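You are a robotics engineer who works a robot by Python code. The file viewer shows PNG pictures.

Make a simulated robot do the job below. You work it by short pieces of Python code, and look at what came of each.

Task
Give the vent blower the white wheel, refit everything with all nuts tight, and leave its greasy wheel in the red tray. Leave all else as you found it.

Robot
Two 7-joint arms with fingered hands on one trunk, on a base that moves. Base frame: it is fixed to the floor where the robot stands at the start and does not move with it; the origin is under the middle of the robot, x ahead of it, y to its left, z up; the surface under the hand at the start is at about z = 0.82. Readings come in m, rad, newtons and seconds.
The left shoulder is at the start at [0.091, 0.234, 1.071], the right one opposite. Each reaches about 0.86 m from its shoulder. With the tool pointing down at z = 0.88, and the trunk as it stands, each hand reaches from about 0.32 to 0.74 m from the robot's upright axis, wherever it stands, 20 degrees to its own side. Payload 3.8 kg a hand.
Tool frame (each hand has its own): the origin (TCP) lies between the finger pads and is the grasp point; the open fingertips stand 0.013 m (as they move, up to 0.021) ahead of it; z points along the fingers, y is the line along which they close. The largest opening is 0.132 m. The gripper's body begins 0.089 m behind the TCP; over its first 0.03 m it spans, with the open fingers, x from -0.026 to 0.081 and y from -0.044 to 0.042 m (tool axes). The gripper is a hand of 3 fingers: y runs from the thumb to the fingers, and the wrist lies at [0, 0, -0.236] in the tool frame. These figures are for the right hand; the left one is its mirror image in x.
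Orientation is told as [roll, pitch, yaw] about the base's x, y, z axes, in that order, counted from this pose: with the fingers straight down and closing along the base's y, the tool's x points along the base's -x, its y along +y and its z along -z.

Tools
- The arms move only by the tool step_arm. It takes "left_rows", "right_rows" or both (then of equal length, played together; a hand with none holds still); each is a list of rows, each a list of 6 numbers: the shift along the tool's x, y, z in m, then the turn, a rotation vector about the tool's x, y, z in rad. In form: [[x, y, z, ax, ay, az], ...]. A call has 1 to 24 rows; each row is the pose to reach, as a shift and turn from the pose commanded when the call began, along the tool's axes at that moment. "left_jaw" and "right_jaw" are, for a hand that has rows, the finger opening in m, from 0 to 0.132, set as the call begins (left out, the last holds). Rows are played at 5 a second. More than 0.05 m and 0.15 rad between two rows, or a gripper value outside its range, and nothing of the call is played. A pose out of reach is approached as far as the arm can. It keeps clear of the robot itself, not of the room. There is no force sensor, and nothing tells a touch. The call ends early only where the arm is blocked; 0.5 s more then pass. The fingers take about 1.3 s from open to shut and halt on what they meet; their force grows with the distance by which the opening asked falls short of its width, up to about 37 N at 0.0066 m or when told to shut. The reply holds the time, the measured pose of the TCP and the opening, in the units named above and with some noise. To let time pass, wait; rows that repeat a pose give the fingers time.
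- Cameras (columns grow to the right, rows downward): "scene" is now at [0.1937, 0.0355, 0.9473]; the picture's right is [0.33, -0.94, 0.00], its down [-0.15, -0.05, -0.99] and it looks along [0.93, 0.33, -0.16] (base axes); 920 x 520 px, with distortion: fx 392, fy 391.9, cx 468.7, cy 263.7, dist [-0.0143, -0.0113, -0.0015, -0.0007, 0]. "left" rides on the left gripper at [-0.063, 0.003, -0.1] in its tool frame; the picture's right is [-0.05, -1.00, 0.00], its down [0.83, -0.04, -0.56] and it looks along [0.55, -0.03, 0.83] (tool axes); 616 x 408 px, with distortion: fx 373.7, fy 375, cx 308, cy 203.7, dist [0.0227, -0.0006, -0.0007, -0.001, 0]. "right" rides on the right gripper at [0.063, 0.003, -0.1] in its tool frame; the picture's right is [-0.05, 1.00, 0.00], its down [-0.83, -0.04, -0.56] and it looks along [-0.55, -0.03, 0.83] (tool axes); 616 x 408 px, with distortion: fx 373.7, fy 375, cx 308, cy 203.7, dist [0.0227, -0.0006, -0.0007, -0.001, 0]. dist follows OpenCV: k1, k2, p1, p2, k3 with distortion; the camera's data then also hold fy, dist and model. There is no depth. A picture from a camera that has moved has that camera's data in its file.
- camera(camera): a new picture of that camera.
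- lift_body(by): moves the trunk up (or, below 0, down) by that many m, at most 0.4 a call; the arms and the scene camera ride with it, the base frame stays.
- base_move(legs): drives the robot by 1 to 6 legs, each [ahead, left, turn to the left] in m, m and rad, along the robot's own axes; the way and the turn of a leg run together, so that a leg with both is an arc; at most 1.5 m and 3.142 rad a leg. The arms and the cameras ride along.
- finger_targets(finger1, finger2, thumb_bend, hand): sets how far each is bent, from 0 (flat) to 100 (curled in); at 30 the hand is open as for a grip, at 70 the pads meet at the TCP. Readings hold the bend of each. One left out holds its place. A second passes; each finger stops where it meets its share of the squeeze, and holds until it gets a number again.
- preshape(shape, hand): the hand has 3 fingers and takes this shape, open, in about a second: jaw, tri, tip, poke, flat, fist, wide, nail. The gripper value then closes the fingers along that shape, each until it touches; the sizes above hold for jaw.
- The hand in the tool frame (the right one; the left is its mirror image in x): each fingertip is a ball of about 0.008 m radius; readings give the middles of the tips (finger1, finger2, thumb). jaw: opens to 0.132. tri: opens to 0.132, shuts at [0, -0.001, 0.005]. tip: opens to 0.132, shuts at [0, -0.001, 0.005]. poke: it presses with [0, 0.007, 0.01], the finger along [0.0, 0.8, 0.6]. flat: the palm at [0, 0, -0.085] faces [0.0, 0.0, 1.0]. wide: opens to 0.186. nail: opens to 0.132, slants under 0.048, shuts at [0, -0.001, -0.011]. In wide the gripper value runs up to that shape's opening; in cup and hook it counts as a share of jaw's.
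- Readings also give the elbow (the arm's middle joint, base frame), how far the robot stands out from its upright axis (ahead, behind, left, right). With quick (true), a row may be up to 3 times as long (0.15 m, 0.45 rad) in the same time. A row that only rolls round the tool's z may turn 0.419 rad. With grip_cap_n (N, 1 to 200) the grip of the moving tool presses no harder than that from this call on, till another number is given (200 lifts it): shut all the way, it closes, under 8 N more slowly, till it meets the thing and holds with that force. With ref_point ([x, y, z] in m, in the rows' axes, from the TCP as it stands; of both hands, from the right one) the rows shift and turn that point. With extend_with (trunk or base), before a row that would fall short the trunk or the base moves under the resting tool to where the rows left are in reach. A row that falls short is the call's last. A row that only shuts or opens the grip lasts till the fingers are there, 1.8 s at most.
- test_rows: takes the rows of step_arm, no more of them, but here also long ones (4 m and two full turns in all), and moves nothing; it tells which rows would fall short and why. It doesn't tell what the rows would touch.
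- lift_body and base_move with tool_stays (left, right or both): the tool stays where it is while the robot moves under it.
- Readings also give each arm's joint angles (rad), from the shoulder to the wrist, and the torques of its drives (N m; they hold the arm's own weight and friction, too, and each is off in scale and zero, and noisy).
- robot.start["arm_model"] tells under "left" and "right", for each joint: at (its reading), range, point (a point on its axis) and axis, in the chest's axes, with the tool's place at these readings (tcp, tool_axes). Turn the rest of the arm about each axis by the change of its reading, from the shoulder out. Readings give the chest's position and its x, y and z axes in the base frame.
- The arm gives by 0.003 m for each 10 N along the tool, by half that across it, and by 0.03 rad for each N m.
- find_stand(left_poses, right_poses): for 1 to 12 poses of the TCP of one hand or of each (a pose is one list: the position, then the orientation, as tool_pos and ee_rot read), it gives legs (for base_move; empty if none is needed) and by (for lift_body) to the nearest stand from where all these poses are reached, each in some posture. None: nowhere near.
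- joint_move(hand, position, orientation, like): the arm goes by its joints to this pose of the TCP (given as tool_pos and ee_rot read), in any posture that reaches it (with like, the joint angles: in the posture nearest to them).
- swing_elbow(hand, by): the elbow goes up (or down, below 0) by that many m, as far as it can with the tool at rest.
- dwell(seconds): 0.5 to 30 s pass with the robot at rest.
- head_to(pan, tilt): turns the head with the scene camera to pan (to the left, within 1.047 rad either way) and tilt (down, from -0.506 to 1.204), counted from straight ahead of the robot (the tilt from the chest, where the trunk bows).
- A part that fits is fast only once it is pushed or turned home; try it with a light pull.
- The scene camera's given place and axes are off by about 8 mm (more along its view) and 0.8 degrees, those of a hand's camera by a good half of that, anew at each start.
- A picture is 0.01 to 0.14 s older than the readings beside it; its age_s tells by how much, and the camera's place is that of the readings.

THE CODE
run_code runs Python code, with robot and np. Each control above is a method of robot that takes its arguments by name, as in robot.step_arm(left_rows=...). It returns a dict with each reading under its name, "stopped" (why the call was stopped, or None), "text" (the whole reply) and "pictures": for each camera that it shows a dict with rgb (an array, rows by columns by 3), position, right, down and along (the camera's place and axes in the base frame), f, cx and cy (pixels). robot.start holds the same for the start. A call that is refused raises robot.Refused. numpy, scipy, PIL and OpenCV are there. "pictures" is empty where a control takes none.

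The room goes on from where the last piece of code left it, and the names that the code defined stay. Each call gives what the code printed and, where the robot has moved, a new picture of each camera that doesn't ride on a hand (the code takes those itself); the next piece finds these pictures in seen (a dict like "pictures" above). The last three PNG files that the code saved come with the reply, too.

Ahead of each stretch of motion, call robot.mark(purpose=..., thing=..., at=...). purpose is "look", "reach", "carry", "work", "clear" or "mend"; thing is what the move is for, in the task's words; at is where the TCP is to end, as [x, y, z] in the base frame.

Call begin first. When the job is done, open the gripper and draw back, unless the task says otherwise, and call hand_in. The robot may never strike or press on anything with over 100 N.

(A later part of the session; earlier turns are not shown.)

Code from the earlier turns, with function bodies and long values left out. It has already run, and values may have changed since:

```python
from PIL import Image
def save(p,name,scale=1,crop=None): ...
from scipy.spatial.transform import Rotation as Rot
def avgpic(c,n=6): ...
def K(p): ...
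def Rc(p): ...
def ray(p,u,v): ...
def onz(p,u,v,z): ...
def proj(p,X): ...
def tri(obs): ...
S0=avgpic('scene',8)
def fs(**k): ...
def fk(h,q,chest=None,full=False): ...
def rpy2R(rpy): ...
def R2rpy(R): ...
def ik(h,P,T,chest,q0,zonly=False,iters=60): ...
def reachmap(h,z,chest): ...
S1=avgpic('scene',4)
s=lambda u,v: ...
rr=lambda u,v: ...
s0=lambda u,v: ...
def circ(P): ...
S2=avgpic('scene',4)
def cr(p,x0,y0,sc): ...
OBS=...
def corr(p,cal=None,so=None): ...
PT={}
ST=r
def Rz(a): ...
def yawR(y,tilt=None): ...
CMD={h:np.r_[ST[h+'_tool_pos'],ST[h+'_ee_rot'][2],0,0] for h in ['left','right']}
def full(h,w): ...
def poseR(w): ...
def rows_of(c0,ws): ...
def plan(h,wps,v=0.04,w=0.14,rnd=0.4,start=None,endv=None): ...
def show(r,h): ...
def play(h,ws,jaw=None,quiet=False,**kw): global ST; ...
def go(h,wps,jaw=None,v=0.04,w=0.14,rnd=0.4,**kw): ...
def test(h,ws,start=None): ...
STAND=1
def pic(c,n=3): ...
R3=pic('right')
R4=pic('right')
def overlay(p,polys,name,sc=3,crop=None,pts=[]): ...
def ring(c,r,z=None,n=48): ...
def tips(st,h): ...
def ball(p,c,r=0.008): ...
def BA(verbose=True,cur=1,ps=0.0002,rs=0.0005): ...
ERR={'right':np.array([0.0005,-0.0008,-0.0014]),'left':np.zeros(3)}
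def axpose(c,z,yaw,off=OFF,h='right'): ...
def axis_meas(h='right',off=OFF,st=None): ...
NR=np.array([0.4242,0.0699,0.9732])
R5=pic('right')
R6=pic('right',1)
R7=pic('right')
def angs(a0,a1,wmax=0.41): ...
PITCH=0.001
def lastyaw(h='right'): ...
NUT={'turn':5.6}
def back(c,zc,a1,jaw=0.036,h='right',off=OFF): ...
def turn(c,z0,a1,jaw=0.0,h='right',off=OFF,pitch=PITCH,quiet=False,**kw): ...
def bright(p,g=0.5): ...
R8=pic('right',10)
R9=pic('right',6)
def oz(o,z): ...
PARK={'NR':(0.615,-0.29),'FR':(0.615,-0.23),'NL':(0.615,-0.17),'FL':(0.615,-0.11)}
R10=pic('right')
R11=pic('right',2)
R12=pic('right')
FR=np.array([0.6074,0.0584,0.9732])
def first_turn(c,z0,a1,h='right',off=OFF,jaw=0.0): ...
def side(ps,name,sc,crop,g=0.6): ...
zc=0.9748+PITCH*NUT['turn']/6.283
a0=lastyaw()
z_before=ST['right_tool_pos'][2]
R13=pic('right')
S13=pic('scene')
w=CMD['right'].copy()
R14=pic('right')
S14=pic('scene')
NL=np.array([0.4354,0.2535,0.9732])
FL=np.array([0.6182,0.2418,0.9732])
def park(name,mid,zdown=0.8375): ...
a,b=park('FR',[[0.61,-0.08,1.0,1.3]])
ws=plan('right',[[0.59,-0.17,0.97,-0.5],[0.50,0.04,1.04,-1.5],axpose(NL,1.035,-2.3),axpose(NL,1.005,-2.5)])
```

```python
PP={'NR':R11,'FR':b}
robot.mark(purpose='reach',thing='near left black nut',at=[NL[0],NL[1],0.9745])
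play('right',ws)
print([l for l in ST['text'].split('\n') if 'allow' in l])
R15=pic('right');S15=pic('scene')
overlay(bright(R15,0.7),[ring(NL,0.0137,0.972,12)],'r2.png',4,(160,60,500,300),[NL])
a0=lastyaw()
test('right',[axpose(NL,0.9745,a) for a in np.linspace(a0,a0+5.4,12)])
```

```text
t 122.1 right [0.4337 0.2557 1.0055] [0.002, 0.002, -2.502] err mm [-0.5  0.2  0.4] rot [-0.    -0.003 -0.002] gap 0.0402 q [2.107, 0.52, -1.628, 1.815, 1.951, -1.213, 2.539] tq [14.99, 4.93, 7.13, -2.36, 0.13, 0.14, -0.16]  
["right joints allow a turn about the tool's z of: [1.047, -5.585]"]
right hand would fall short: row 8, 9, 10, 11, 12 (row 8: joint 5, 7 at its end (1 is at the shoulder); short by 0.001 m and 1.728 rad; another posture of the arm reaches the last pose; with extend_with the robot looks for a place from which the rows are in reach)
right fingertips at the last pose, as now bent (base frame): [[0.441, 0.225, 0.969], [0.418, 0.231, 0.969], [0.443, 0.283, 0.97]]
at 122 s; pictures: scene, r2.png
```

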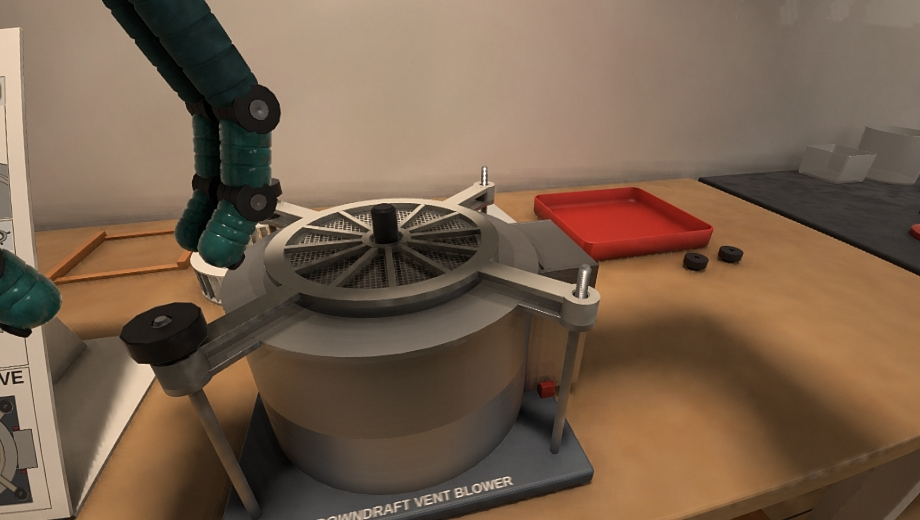

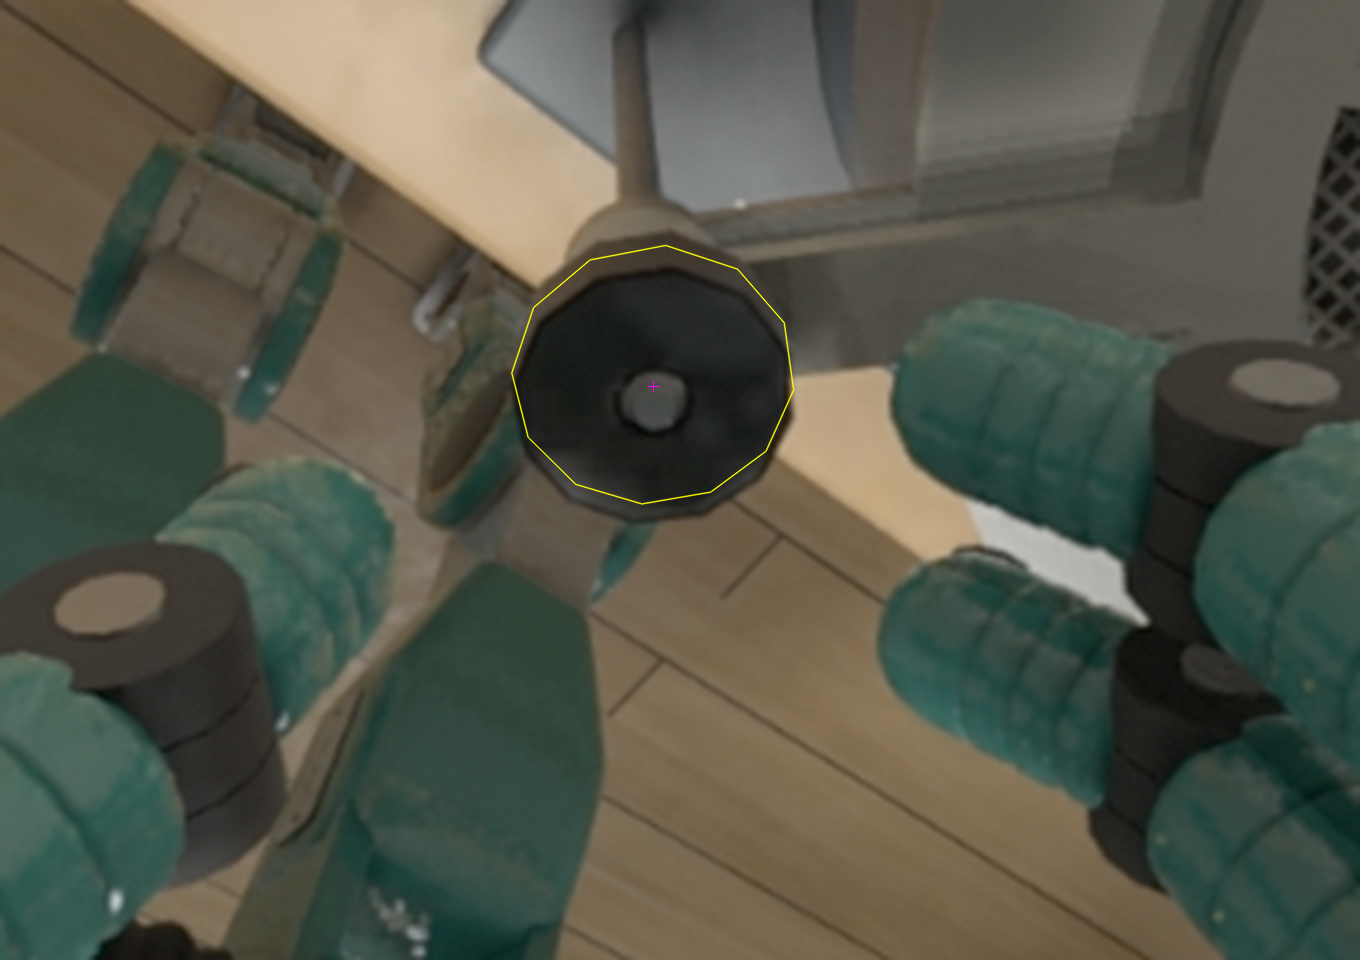

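```python
def rows_of(c0,ws):
    R0_=poseR(c0); out=[]; prev=np.zeros(3)
    for w in ws:
        rv=Rot.from_matrix(R0_.T@poseR(w)).as_rotvec(); n=np.linalg.norm(rv)
        if n>1e-6 and UNWRAP:
            c=[rv,rv-2*np.pi*rv/n]; rv=min(c,key=lambda x:np.linalg.norm(x-prev))
        prev=rv; out.append([float(v) for v in np.r_[R0_.T@(w[:3]-c0[:3]),rv]])
    return out
UNWRAP=True
test('right',[axpose(NL,0.9745,a) for a in np.linspace(a0,a0+5.4,15)])
r15=cr(R15,160,60,4); OBS['NL'].append(r15(653,403))
print(oz(r15(653,403),0.9732))
```

```text
every row is in reach
right fingertips at the last pose, as now bent (base frame): [[0.441, 0.225, 0.969], [0.418, 0.231, 0.969], [0.443, 0.283, 0.97]]
[0.434  0.2525 0.9732]
at 122 s; pictures: scene
```

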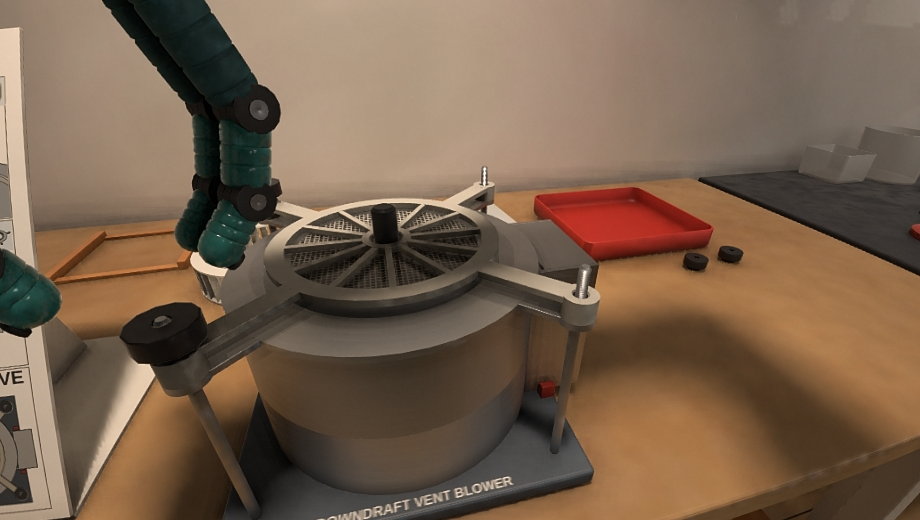

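```python
ps=[R3,R4,R5,R6,R7,R8,R9,R10,R11,R12,R13,R14,R15]
tt=[];RR=[]
for p in ps:
    T=rpy2R(p['st']['right_ee_rot']); tt.append(T.T@(p['position']-p['st']['right_tool_pos'])); RR.append(T.T@Rc(p))
CT={'right':(np.mean(tt,0),Rot.from_matrix(np.array(RR)).mean().as_matrix())}; print(CT,np.std(tt,0))
Mx=np.diag([-1.,1,1]); 
def cmdpic(p,w=None):
    h=p['cam']; w=p.get('cmd',CMD[h]) if w is None else w; T=poseR(w); q=dict(p)
    q['position']=w[:3]+ERR[h]+T@CT[h][0]; q['right'],q['down'],q['along']=(T@CT[h][1]).T; return q
def toolpic(p):
    h=p['cam']; q=dict(p); q['position']=CT[h][0].copy(); q['right'],q['down'],q['along']=CT[h][1].T; return q
def pic(c,n=3):
    p=avgpic(c,n); p['cam']=c; p['stand']=STAND; p['st']=ST
    if c!='scene': p['cmd']=CMD[c].copy()
    return p
X=oz((cmdpic(R15),)+r15(653,403)[1:],0.9732); print('cmd space',X)
NL=np.array([X[0],X[1],0.9732])*0.6+0.4*NL; print(NL)
def unscrew(c,alo,ahi,name,z0=0.9748,n=5):
    go('right',[axpose(c,z0,alo)],jaw=0.036,v=0.015)
    robot.mark(purpose='work',thing=name,at=[c[0],c[1],z0+0.008])
    first_turn(c,z0,ahi); t=ahi-alo
    for i in range(n-1):
        zc=z0+PITCH*t/6.283
        back(c,zc,alo); turn(c,zc,ahi,jaw=0.012); t+=ahi-alo
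    zb=ST['right_tool_pos'][2]; a=pic('right',2)
    w=CMD['right'].copy(); w[2]+=0.004
    play('right',[w]); print('turned',t,'pull',ST['right_tool_pos'][2]-zb)
    side([a,pic('right',2)],'r.png',6,(270,110,390,250))
unscrew(NL,-2.85,2.9,'near left black nut')
```

```text
{'right': (array([ 0.0633,  0.0036, -0.1004]), array([[-0.0521, -0.8305, -0.5546],
       [ 0.9986, -0.0431, -0.0293],
       [ 0.0004, -0.5553,  0.8316]]))} [0.0009 0.0008 0.0007]
cmd space [0.4346 0.2531 0.9732]
[0.4349 0.2532 0.9732]
t 123.3 right [0.4345 0.2543 0.9738] [0.004, -0.003, -2.849] err mm [ 0.2 -1.3 -1.1] rot [-0.005  0.002  0.001] gap 0.0362 q [2.096, 0.487, -1.7, 1.819, 1.923, -1.136, 2.899] tq [14.28, 4.33, 6.47, -2.57, 0.06, 0.21, -0.08]  
t 128.1 right [0.4347 0.2551 0.9733] [0.003, 0.002, 2.905] err mm [-0.5 -0.5 -2.5] rot [-0.003 -0.001  0.005] gap 0.02 q [1.784, 0.469, -1.36, 1.81, 1.67, -1.478, -2.777] tq [16.72, 4.5, 7.99, -1.27, -0.28, -0.23, -0.12]  
t 136.8 right [0.4362 0.2564 0.9762] [-0.002, -0.002, 2.902] err mm [ 1.   0.8 -0.5] rot [0.002 0.001 0.002] gap 0.0199 q [1.778, 0.473, -1.349, 1.81, 1.669, -1.484, -2.78] tq [14.67, 2.97, 7.56, 0.22, 0.66, -0.23, -0.13]  
t 145.3 right [0.4345 0.2554 0.9766] [0.005, -0.006, 2.904] err mm [-0.7 -0.2 -1. ] rot [-0.003  0.007  0.004] gap 0.0226 q [1.773, 0.469, -1.346, 1.806, 1.67, -1.492, -2.782] tq [15.78, 3.99, 8.78, -1.01, -0.33, -0.04, -0.16]  
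t 153.8 right [0.4349 0.2555 0.9779] [0.001, 0.002, 2.905] err mm [-0.3 -0.1 -0.7] rot [-0.001 -0.002  0.005] gap 0.0211 q [1.773, 0.471, -1.344, 1.81, 1.667, -1.492, -2.782] tq [15.53, 3.95, 8.13, -1.21, 0.1, -0.31, -0.12]  
t 162.3 right [0.4349 0.2536 0.9789] [0.0, 0.001, 2.903] err mm [-0.3 -2.  -0.6] rot [-0.    -0.001  0.003] gap 0.0229 q [1.77, 0.471, -1.335, 1.812, 1.665, -1.497, -2.777] tq [14.53, 2.77, 7.14, -1.18, 0.01, 0.2, -0.13]  
t 163.0 right [0.4346 0.2562 0.9815] [-0.001, 0.0, 2.899] err mm [-0.6  0.6 -2. ] rot [ 0.001 -0.    -0.001] gap 0.0229 q [1.773, 0.473, -1.328, 1.81, 1.672, -1.504, -2.777] tq [15.51, 3.23, 7.37, -1.15, 0.07, 0.18, -0.07]  
turned 28.75 pull 0.0026000000000000467
at 163 s; pictures: scene, r.png
```

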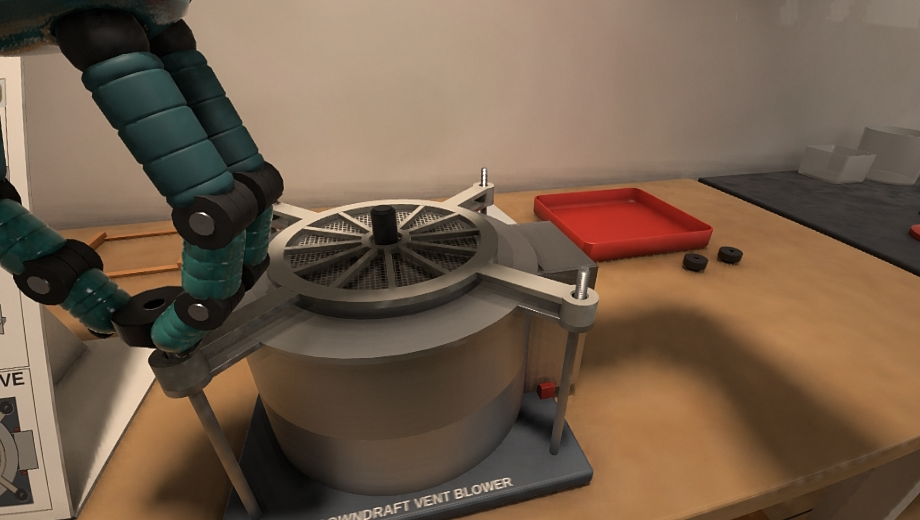

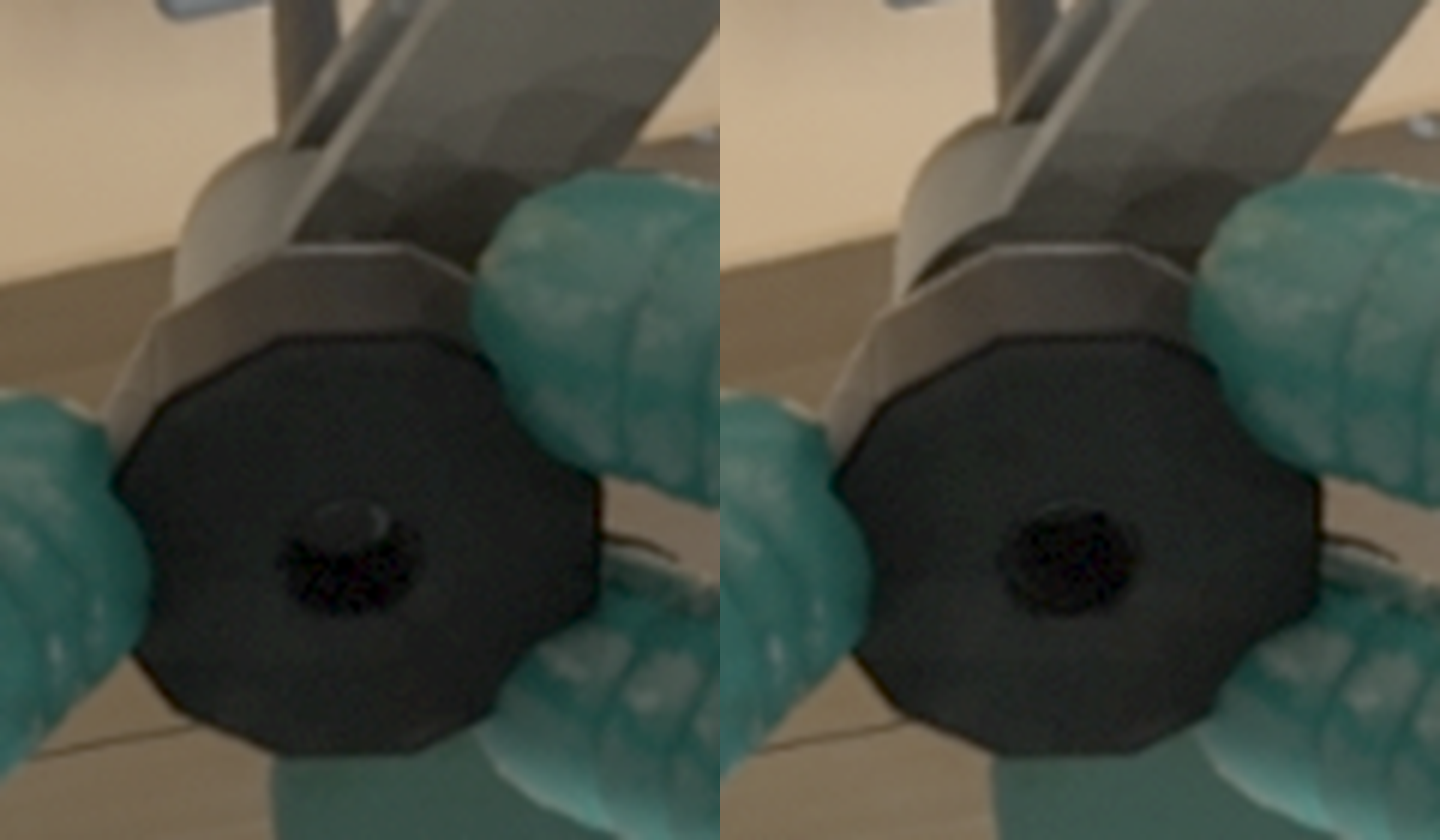

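```python
a,b=park('NL',[[0.52,0.08,1.025,1.9],[0.59,-0.1,0.99,1.0]]); PP['NL']=b
ws=plan('right',[[0.60,-0.12,0.98,-0.6],[0.59,0.06,1.04,-1.6],axpose(FL,1.035,-2.6),axpose(FL,1.005,-2.8)])
print(len(ws)); r=test('right',ws[1::2]+[ws[-1]])
if 'every row' in r['text']:
    robot.mark(purpose='reach',thing='far left black nut',at=[FL[0],FL[1],0.9745])
    play('right',ws)
    print([l for l in ST['text'].split('\n') if 'allow' in l])
    R16=pic('right');S16=pic('scene')
    overlay(bright(cmdpic(R16),0.7),[ring(FL,0.0137,0.972,12)],'r2.png',2.5,None,[FL])
    a0=lastyaw()
    test('right',[axpose(FL,0.9745,a) for a in np.linspace(a0,a0+5.2,15)])
side([a,b],'r.png',4,(240,90,410,250))
```

```text
t 168.2 right [ 0.6144 -0.172   0.841 ] [0.0, 0.002, 0.002] err mm [-0.5 -0.8 -1.1] rot [-0.     0.002  0.002] gap 0.0229 q [1.358, 1.14, -1.497, 1.323, 1.669, -1.204, -1.126] tq [15.25, 6.19, 6.97, -0.83, 0.0, 0.31, -0.16]  
t 168.6 right [ 0.6146 -0.1714  0.8382] [0.0, 0.002, 0.004] err mm [-0.3 -0.2  0.6] rot [-0.     0.002  0.004] gap 0.0229 q [1.349, 1.136, -1.497, 1.319, 1.665, -1.199, -1.127] tq [15.3, 6.47, 6.65, -1.0, -0.02, 0.32, -0.05]  
t 170.5 right [ 0.6143 -0.1703  0.8623] [0.002, 0.0, 0.004] err mm [-0.6  0.9 -0.3] rot [0.002 0.    0.004] gap 0.0408 q [1.381, 1.168, -1.478, 1.353, 1.676, -1.243, -1.119] tq [16.33, 5.01, 6.99, -1.09, 0.07, 0.11, -0.11]  
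22
every row is in reach
right fingertips at the last pose, as now bent (base frame): [[0.638, 0.221, 1.0], [0.616, 0.213, 1.0], [0.608, 0.271, 1.001]]
t 175.4 right [0.6184 0.2425 1.0048] [-0.003, 0.0, -2.797] err mm [ 0.9 -1.6 -0.3] rot [0.003 0.001 0.003] gap 0.0406 q [1.918, 0.353, -1.559, 1.007, 1.908, -1.454, 2.232] tq [17.36, 5.37, 6.19, -1.79, -0.04, 0.27, -0.17]  
["right joints allow a turn about the tool's z of: [0.873, -5.236]"]
every row is in reach
right fingertips at the last pose, as now bent (base frame): [[0.609, 0.215, 0.969], [0.592, 0.231, 0.969], [0.639, 0.265, 0.971]]
at 175 s; pictures: scene, r2.png, r.png
```

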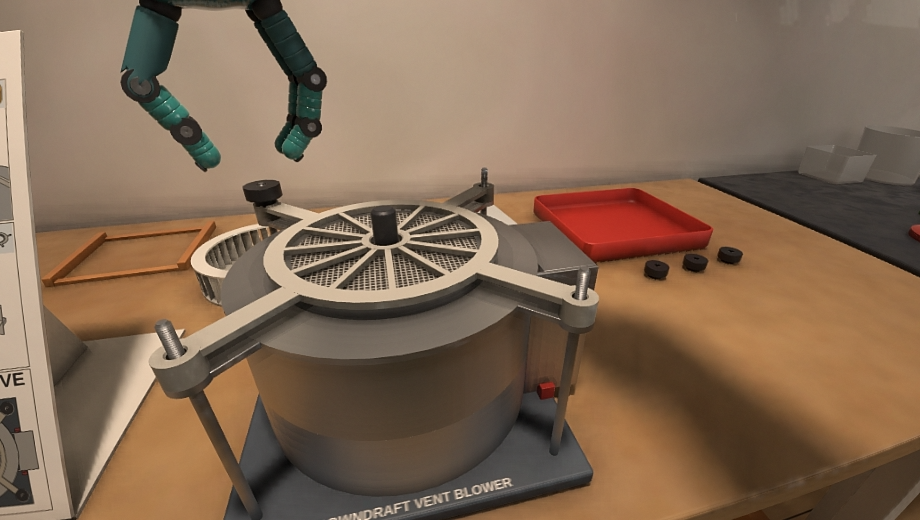

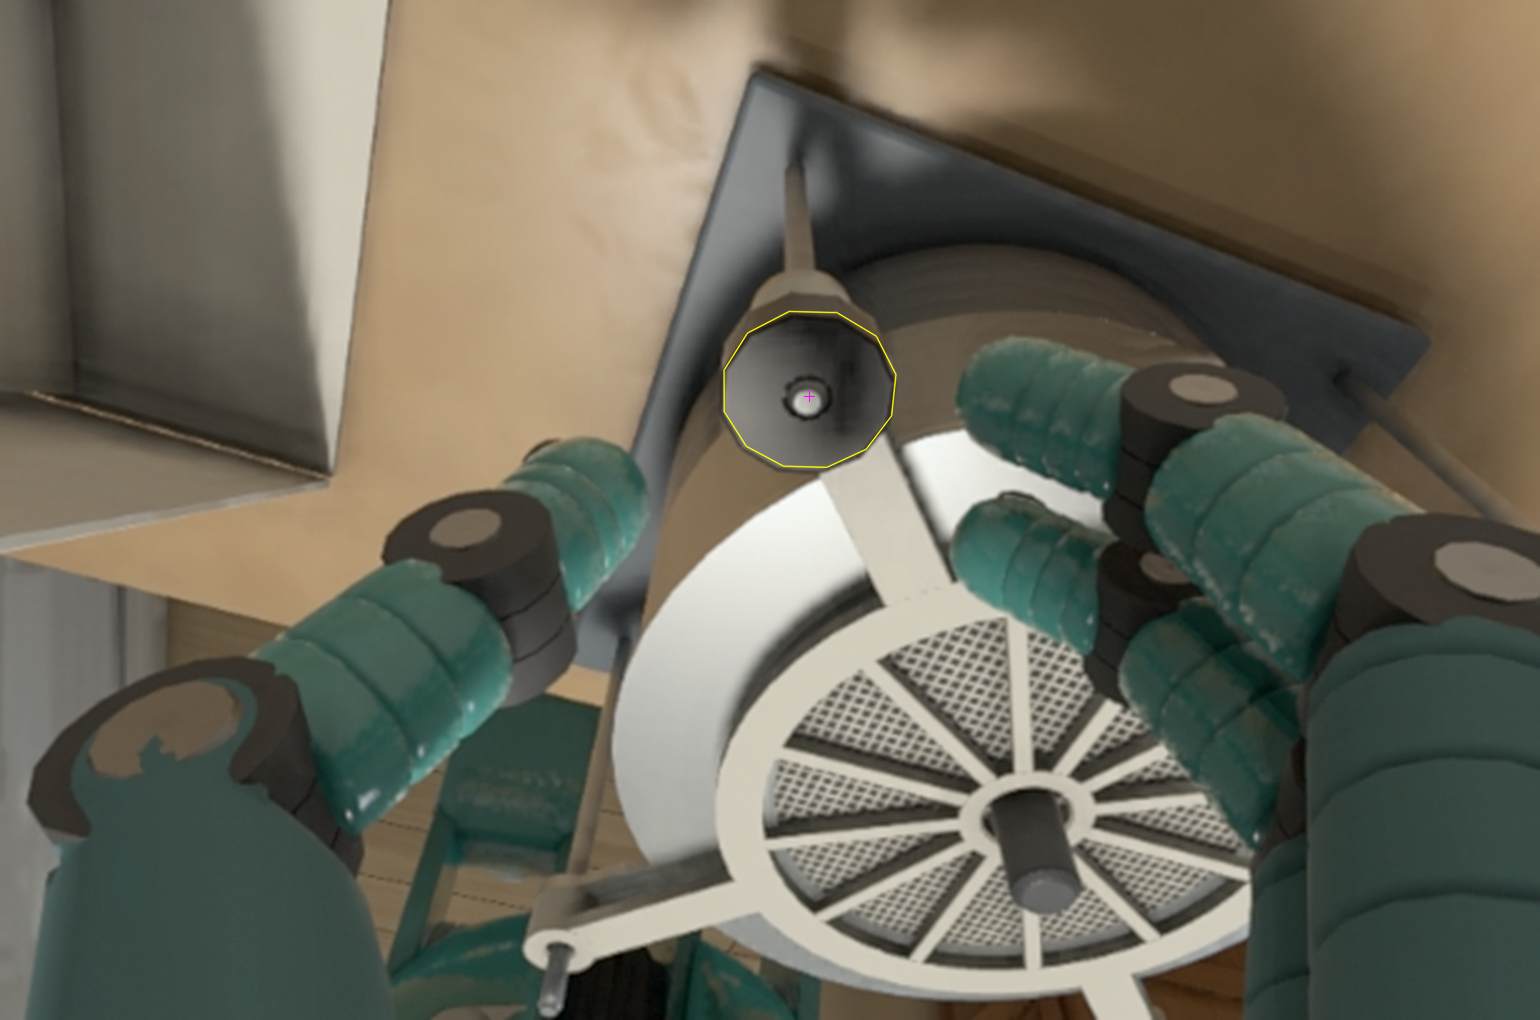

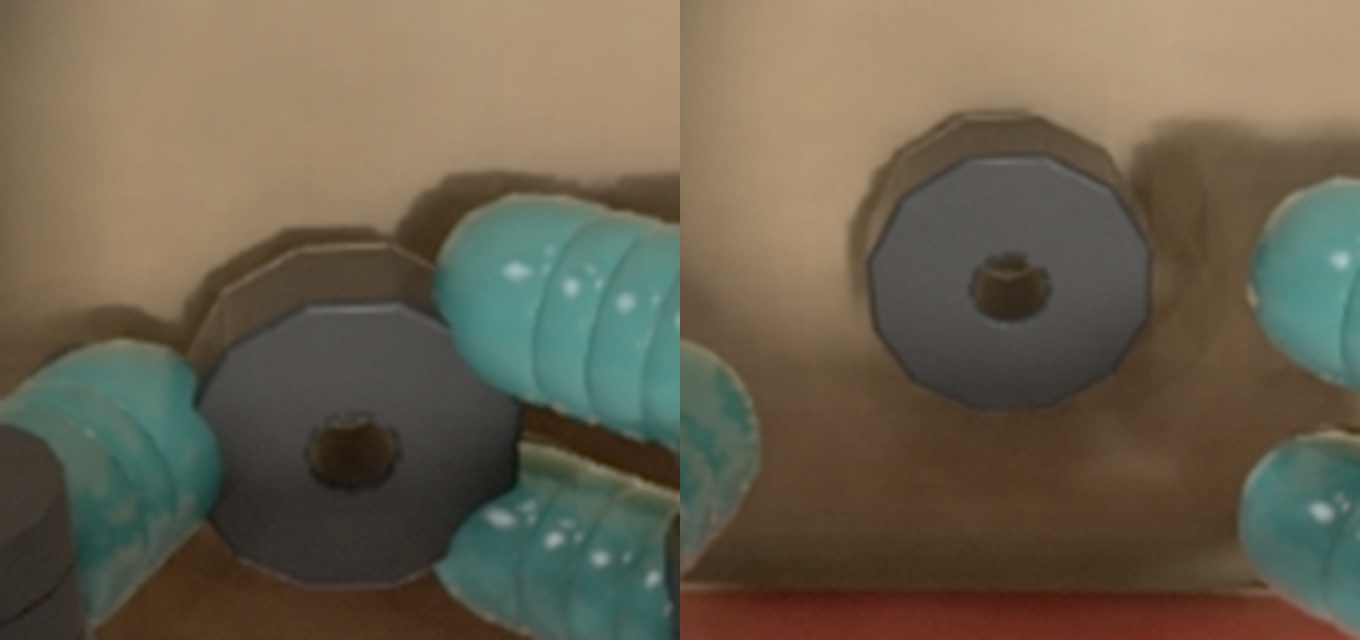

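```python
r16=cr(R16,0,0,2.5); OBS['FL'].append(r16(807,402)); OBS['NL'].append(r16(548,1010)); OBS['knob'].append(r16(1047,892))
X=oz((cmdpic(R16),)+r16(807,402)[1:],0.9732); print('cmd space',X)
FL=np.array([X[0],X[1],0.9732])*0.6+0.4*FL
unscrew(FL,-3.45,2.3,'far left black nut')
```

```text
cmd space [0.6172 0.2418 0.9732]
t 177.0 right [0.6189 0.2435 0.9749] [-0.005, 0.001, 2.833] err mm [ 0.9 -0.6  0. ] rot [ 0.004 -0.002 -0.   ] gap 0.0352 q [1.908, 0.337, -1.642, 1.016, 1.944, -1.374, 2.88] tq [18.12, 4.78, 6.04, -2.44, 0.04, 0.26, -0.06]  
t 181.9 right [0.62   0.2433 0.9745] [0.002, -0.002, 2.307] err mm [ 1.2 -0.3 -1.3] rot [0.    0.003 0.007] gap 0.0193 q [1.773, 0.323, -1.363, 1.004, 1.679, -1.532, -2.845] tq [19.03, 4.16, 6.4, -0.56, 0.44, -0.58, -0.15]  
t 190.4 right [0.62   0.2434 0.9751] [0.002, -0.003, 2.306] err mm [ 1.2 -0.2 -1.6] rot [0.001 0.003 0.006] gap 0.0221 q [1.772, 0.321, -1.356, 1.002, 1.674, -1.538, -2.845] tq [18.63, 4.31, 7.02, -0.39, 0.33, -0.5, -0.13]  
t 199.3 right [0.6189 0.245  0.9774] [0.002, -0.004, 2.308] err mm [ 0.1  1.4 -0.2] rot [0.002 0.004 0.008] gap 0.0229 q [1.778, 0.321, -1.358, 1.0, 1.679, -1.541, -2.847] tq [17.69, 4.14, 5.83, -0.83, 0.26, -0.54, -0.1]  
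t 208.1 right [0.6199 0.2441 0.9771] [0.0, 0.002, 2.302] err mm [ 1.1  0.5 -1.5] rot [-0.001 -0.001  0.002] gap 0.0235 q [1.777, 0.325, -1.358, 1.007, 1.674, -1.539, -2.838] tq [18.3, 5.3, 5.85, -0.71, 0.17, -0.2, -0.06]  
t 216.6 right [0.6195 0.2448 0.9788] [-0.003, 0.002, 2.304] err mm [ 0.7  1.2 -0.7] rot [ 0.001 -0.004  0.004] gap 0.0226 q [1.777, 0.326, -1.354, 1.011, 1.672, -1.539, -2.836] tq [17.55, 5.64, 6.09, -0.48, -0.01, -0.32, -0.12]  
t 217.3 right [0.6191 0.2448 0.9835] [-0.002, 0.0, 2.301] err mm [0.3 1.2 0. ] rot [ 0.001 -0.001  0.001] gap 0.0226 q [1.782, 0.33, -1.351, 1.012, 1.676, -1.545, -2.833] tq [18.93, 4.55, 6.34, -1.3, -0.1, -0.4, -0.08]  
turned 28.75 pull 0.0047000000000000375
at 217 s; pictures: scene, r.png
```

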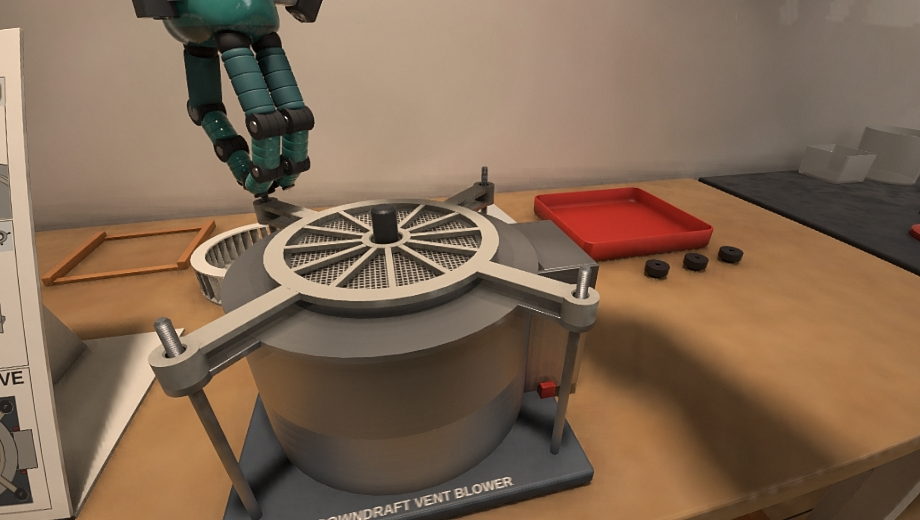

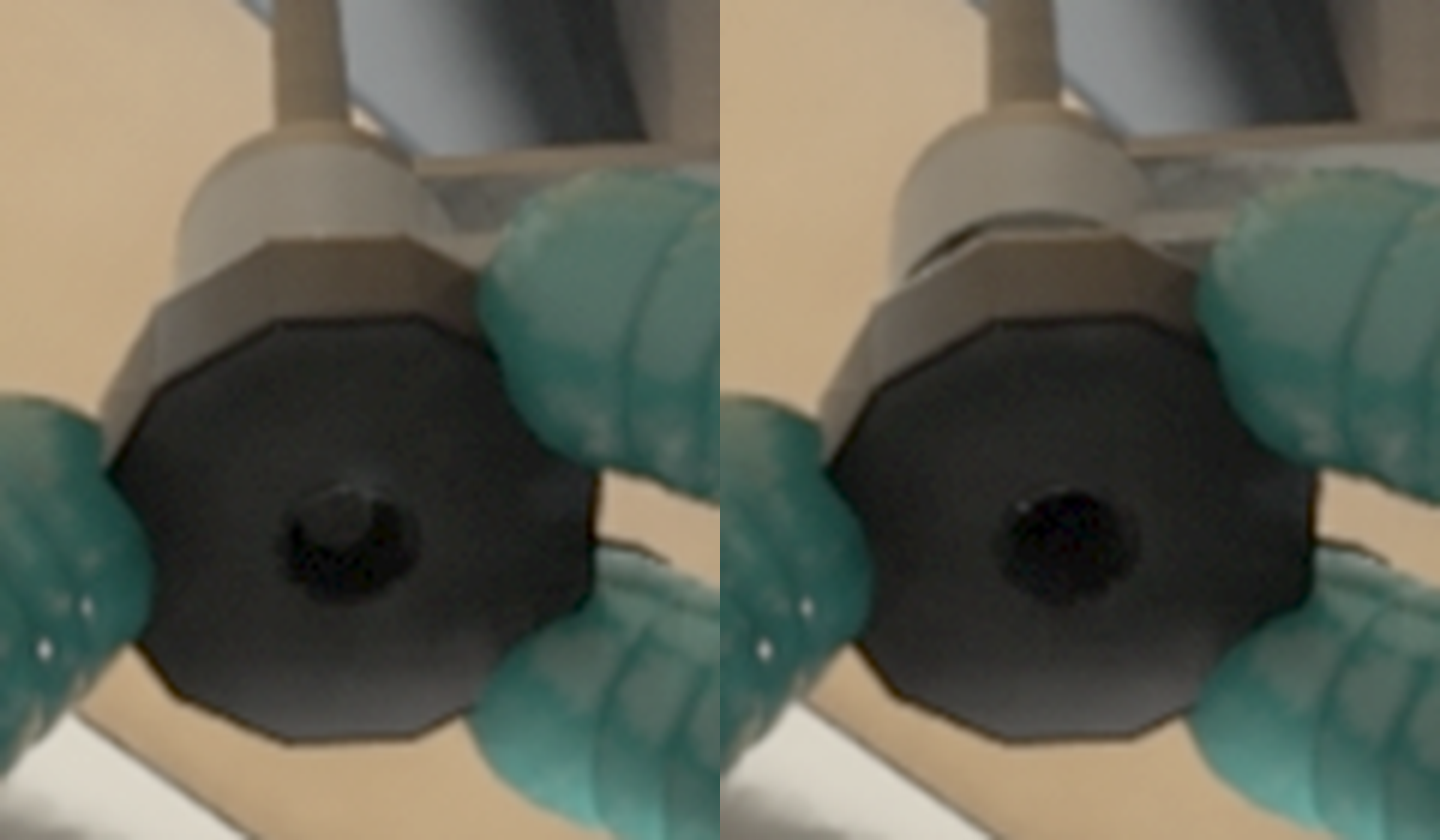

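```python
a,b=park('FL',[[0.60,0.08,1.025,1.6],[0.61,-0.07,0.99,0.9]]); PP['FL']=b
C=np.mean([NR,FR,NL,FL],0); print(C,PT['knob'])
OFFK=np.array([0,0.003,0])
robot.mark(purpose='reach',thing='mesh knob',at=[C[0],C[1],0.976])
go('right',[[0.60,-0.08,1.0,0],[0.53,0.12,1.05,0],axpose(C,1.015,0,OFFK)],jaw=0.036)
R17=pic('right');S17=pic('scene')
overlay(bright(cmdpic(R17),0.8),[ring(C,0.007,0.9765),ring(C,0.0105,0.957),ring(C,0.063,0.957),ring(C,0.0745,0.957)],'r2.png',2.5,None,[FL,FR,[C[0],C[1],0.9776]])
overlay(S17,[ring(C,0.007,0.9765),ring(C,0.007,0.957),ring(C,0.0105,0.957),ring(C,0.07,0.944),ring(C,0.0745,0.957),ring(C,0.0745,0.953),ring(C,0.1,0.944)],'s.png',3,(130,130,630,420),[FL,FR,NL,NR])
side([a,b],'r.png',4,(240,90,410,250))
```

```text
t 221.8 right [ 0.616  -0.1115  0.837 ] [0.003, -0.003, 0.0] err mm [ 1.1 -0.3 -0.6] rot [ 0.003 -0.003  0.   ] gap 0.0227 q [1.365, 1.065, -1.461, 1.393, 1.604, -1.225, -0.967] tq [15.66, 4.96, 7.08, -1.04, 0.03, 0.31, -0.15]  
t 223.7 right [ 0.6159 -0.1099  0.8628] [0.005, -0.003, 0.0] err mm [1.  1.3 0.2] rot [ 0.005 -0.003  0.   ] gap 0.0398 q [1.417, 1.094, -1.478, 1.424, 1.637, -1.25, -0.962] tq [15.81, 4.49, 7.36, -1.04, 0.14, 0.12, -0.1]  
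[0.521  0.1558 0.9732] [0.5207 0.1558 0.9776]
t 226.6 right [0.5209 0.1553 1.0141] [0.0, -0.003, 0.003] err mm [-0.   1.9 -1. ] rot [ 0.    -0.003  0.003] gap 0.0353 q [1.803, 0.761, -1.388, 1.737, 1.773, -1.491, -0.236] tq [16.82, 3.73, 7.69, -1.1, 0.13, 0.22, -0.1]
at 227 s; pictures: scene, r2.png, s.png, r.png
```

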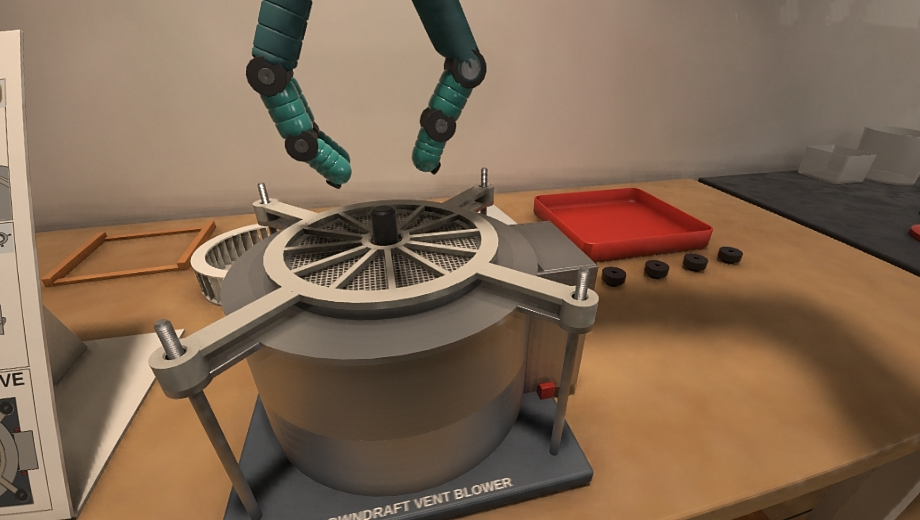

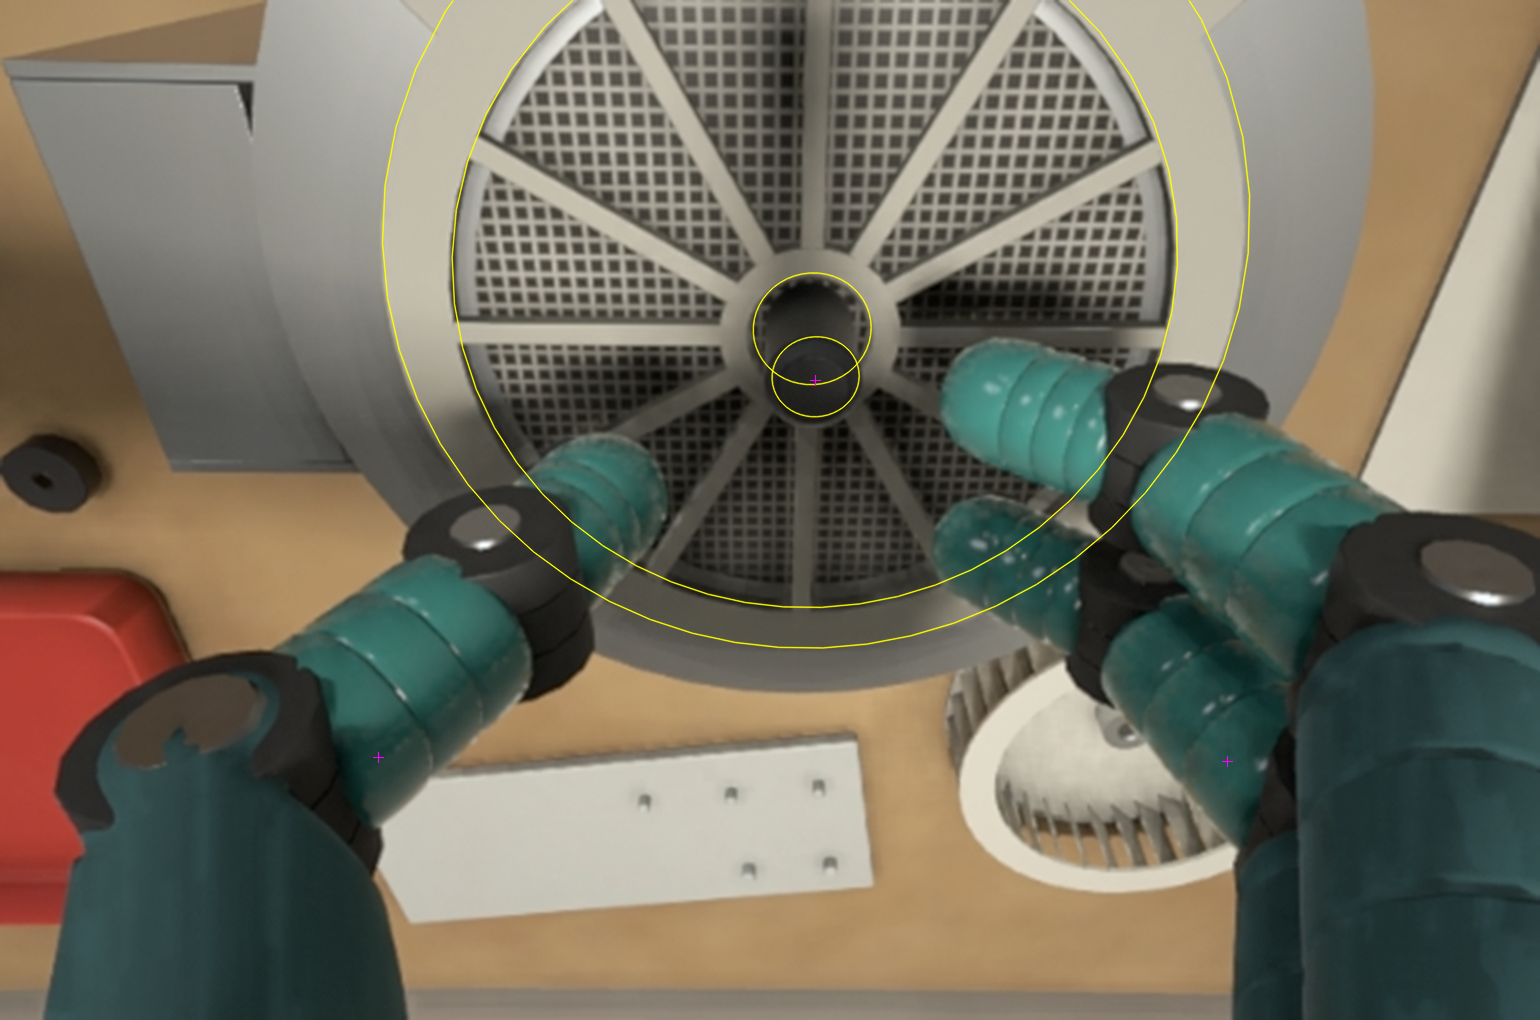

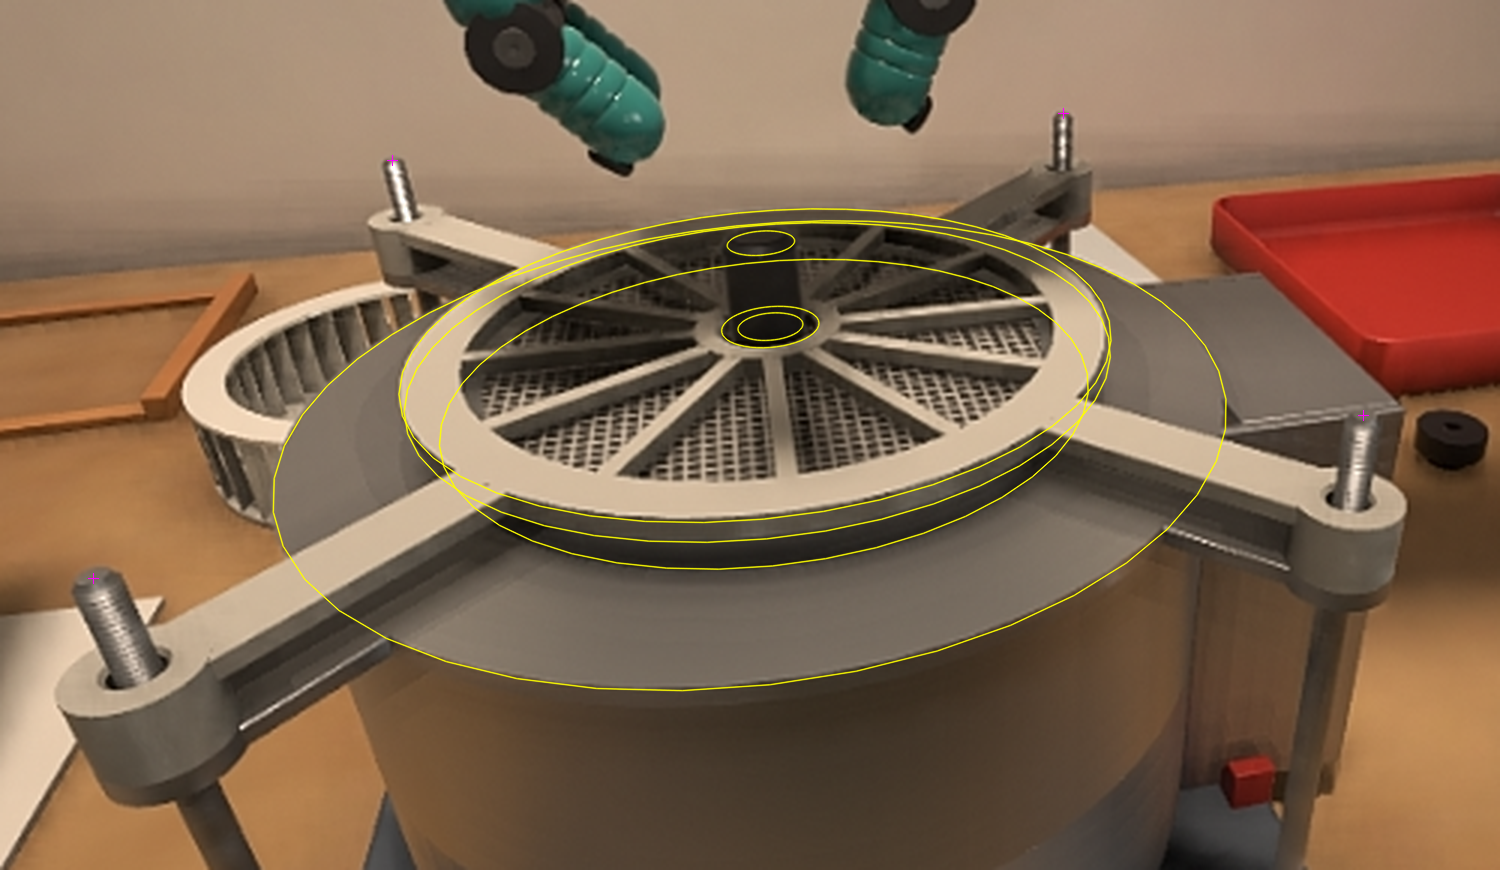

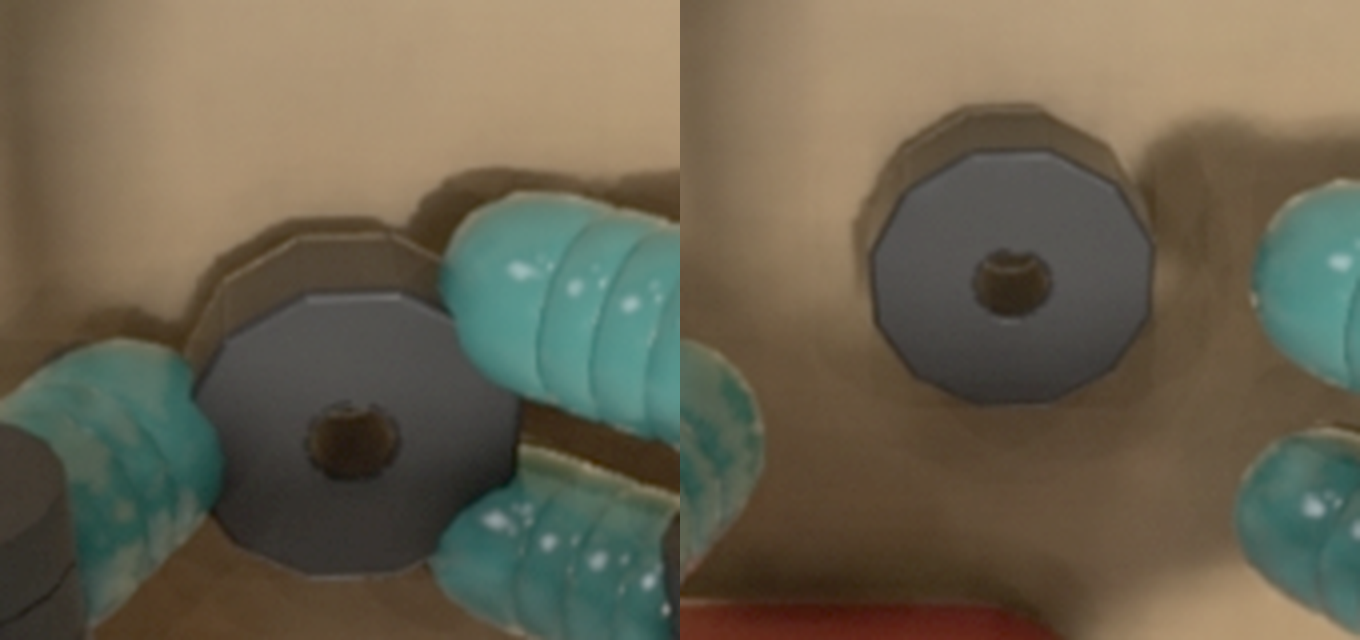

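```python
KN=np.array([0.5212,0.1555,0.9776])
go('right',[axpose(KN,0.9755,0,OFFK)],jaw=0.026,v=0.015)
play('right',[CMD['right'].copy()],jaw=0.0,grip_cap_n=25)
print(ST['right_fingertips'])
R18=pic('right');S18=pic('scene')
robot.mark(purpose='carry',thing='mesh with the guard on it',at=[0.48,-0.37,0.853])
c=CMD['right'].copy()
play('right',[c+[0,0,d,0,0,0] for d in [0.002,0.005,0.009,0.013]])
R19=pic('right');S19=pic('scene')
save(S18,'s0.png',3,(130,130,630,420));save(S19,'s.png',3,(130,130,630,420));side([R18,R19],'r.png',2,(100,0,516,408),0.8)
```

```text
t 227.8 right [0.5205 0.1545 0.9752] [0.002, -0.003, 0.005] err mm [-0.6  1.4 -0.4] rot [ 0.002 -0.003  0.005] gap 0.0256 q [1.738, 0.74, -1.421, 1.749, 1.702, -1.438, -0.222] tq [15.99, 2.89, 7.24, -1.16, 0.06, 0.26, -0.07]  
t 229.1 right [0.5206 0.1542 0.9752] [0.0, -0.003, 0.003] err mm [-0.5  1.1 -0.4] rot [ 0.    -0.003  0.003] gap 0.006 q [1.738, 0.742, -1.421, 1.749, 1.702, -1.438, -0.222] tq [15.81, 3.32, 7.55, -0.99, -0.01, 0.26, -0.07]  
[[0.0118, 0.0114, 0.0052], [-0.0123, 0.0118, 0.0052], [0.0, -0.0109, 0.004]]
t 230.4 right [0.5216 0.1532 0.9881] [0.002, -0.003, 0.005] err mm [ 0.5  0.1 -0.5] rot [ 0.002 -0.003  0.005] gap 0.006 q [1.756, 0.752, -1.403, 1.749, 1.724, -1.461, -0.225] tq [16.67, 3.63, 7.73, -0.98, 0.11, 0.18, -0.1]
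at 230 s; pictures: scene, s0.png, s.png, r.png
```

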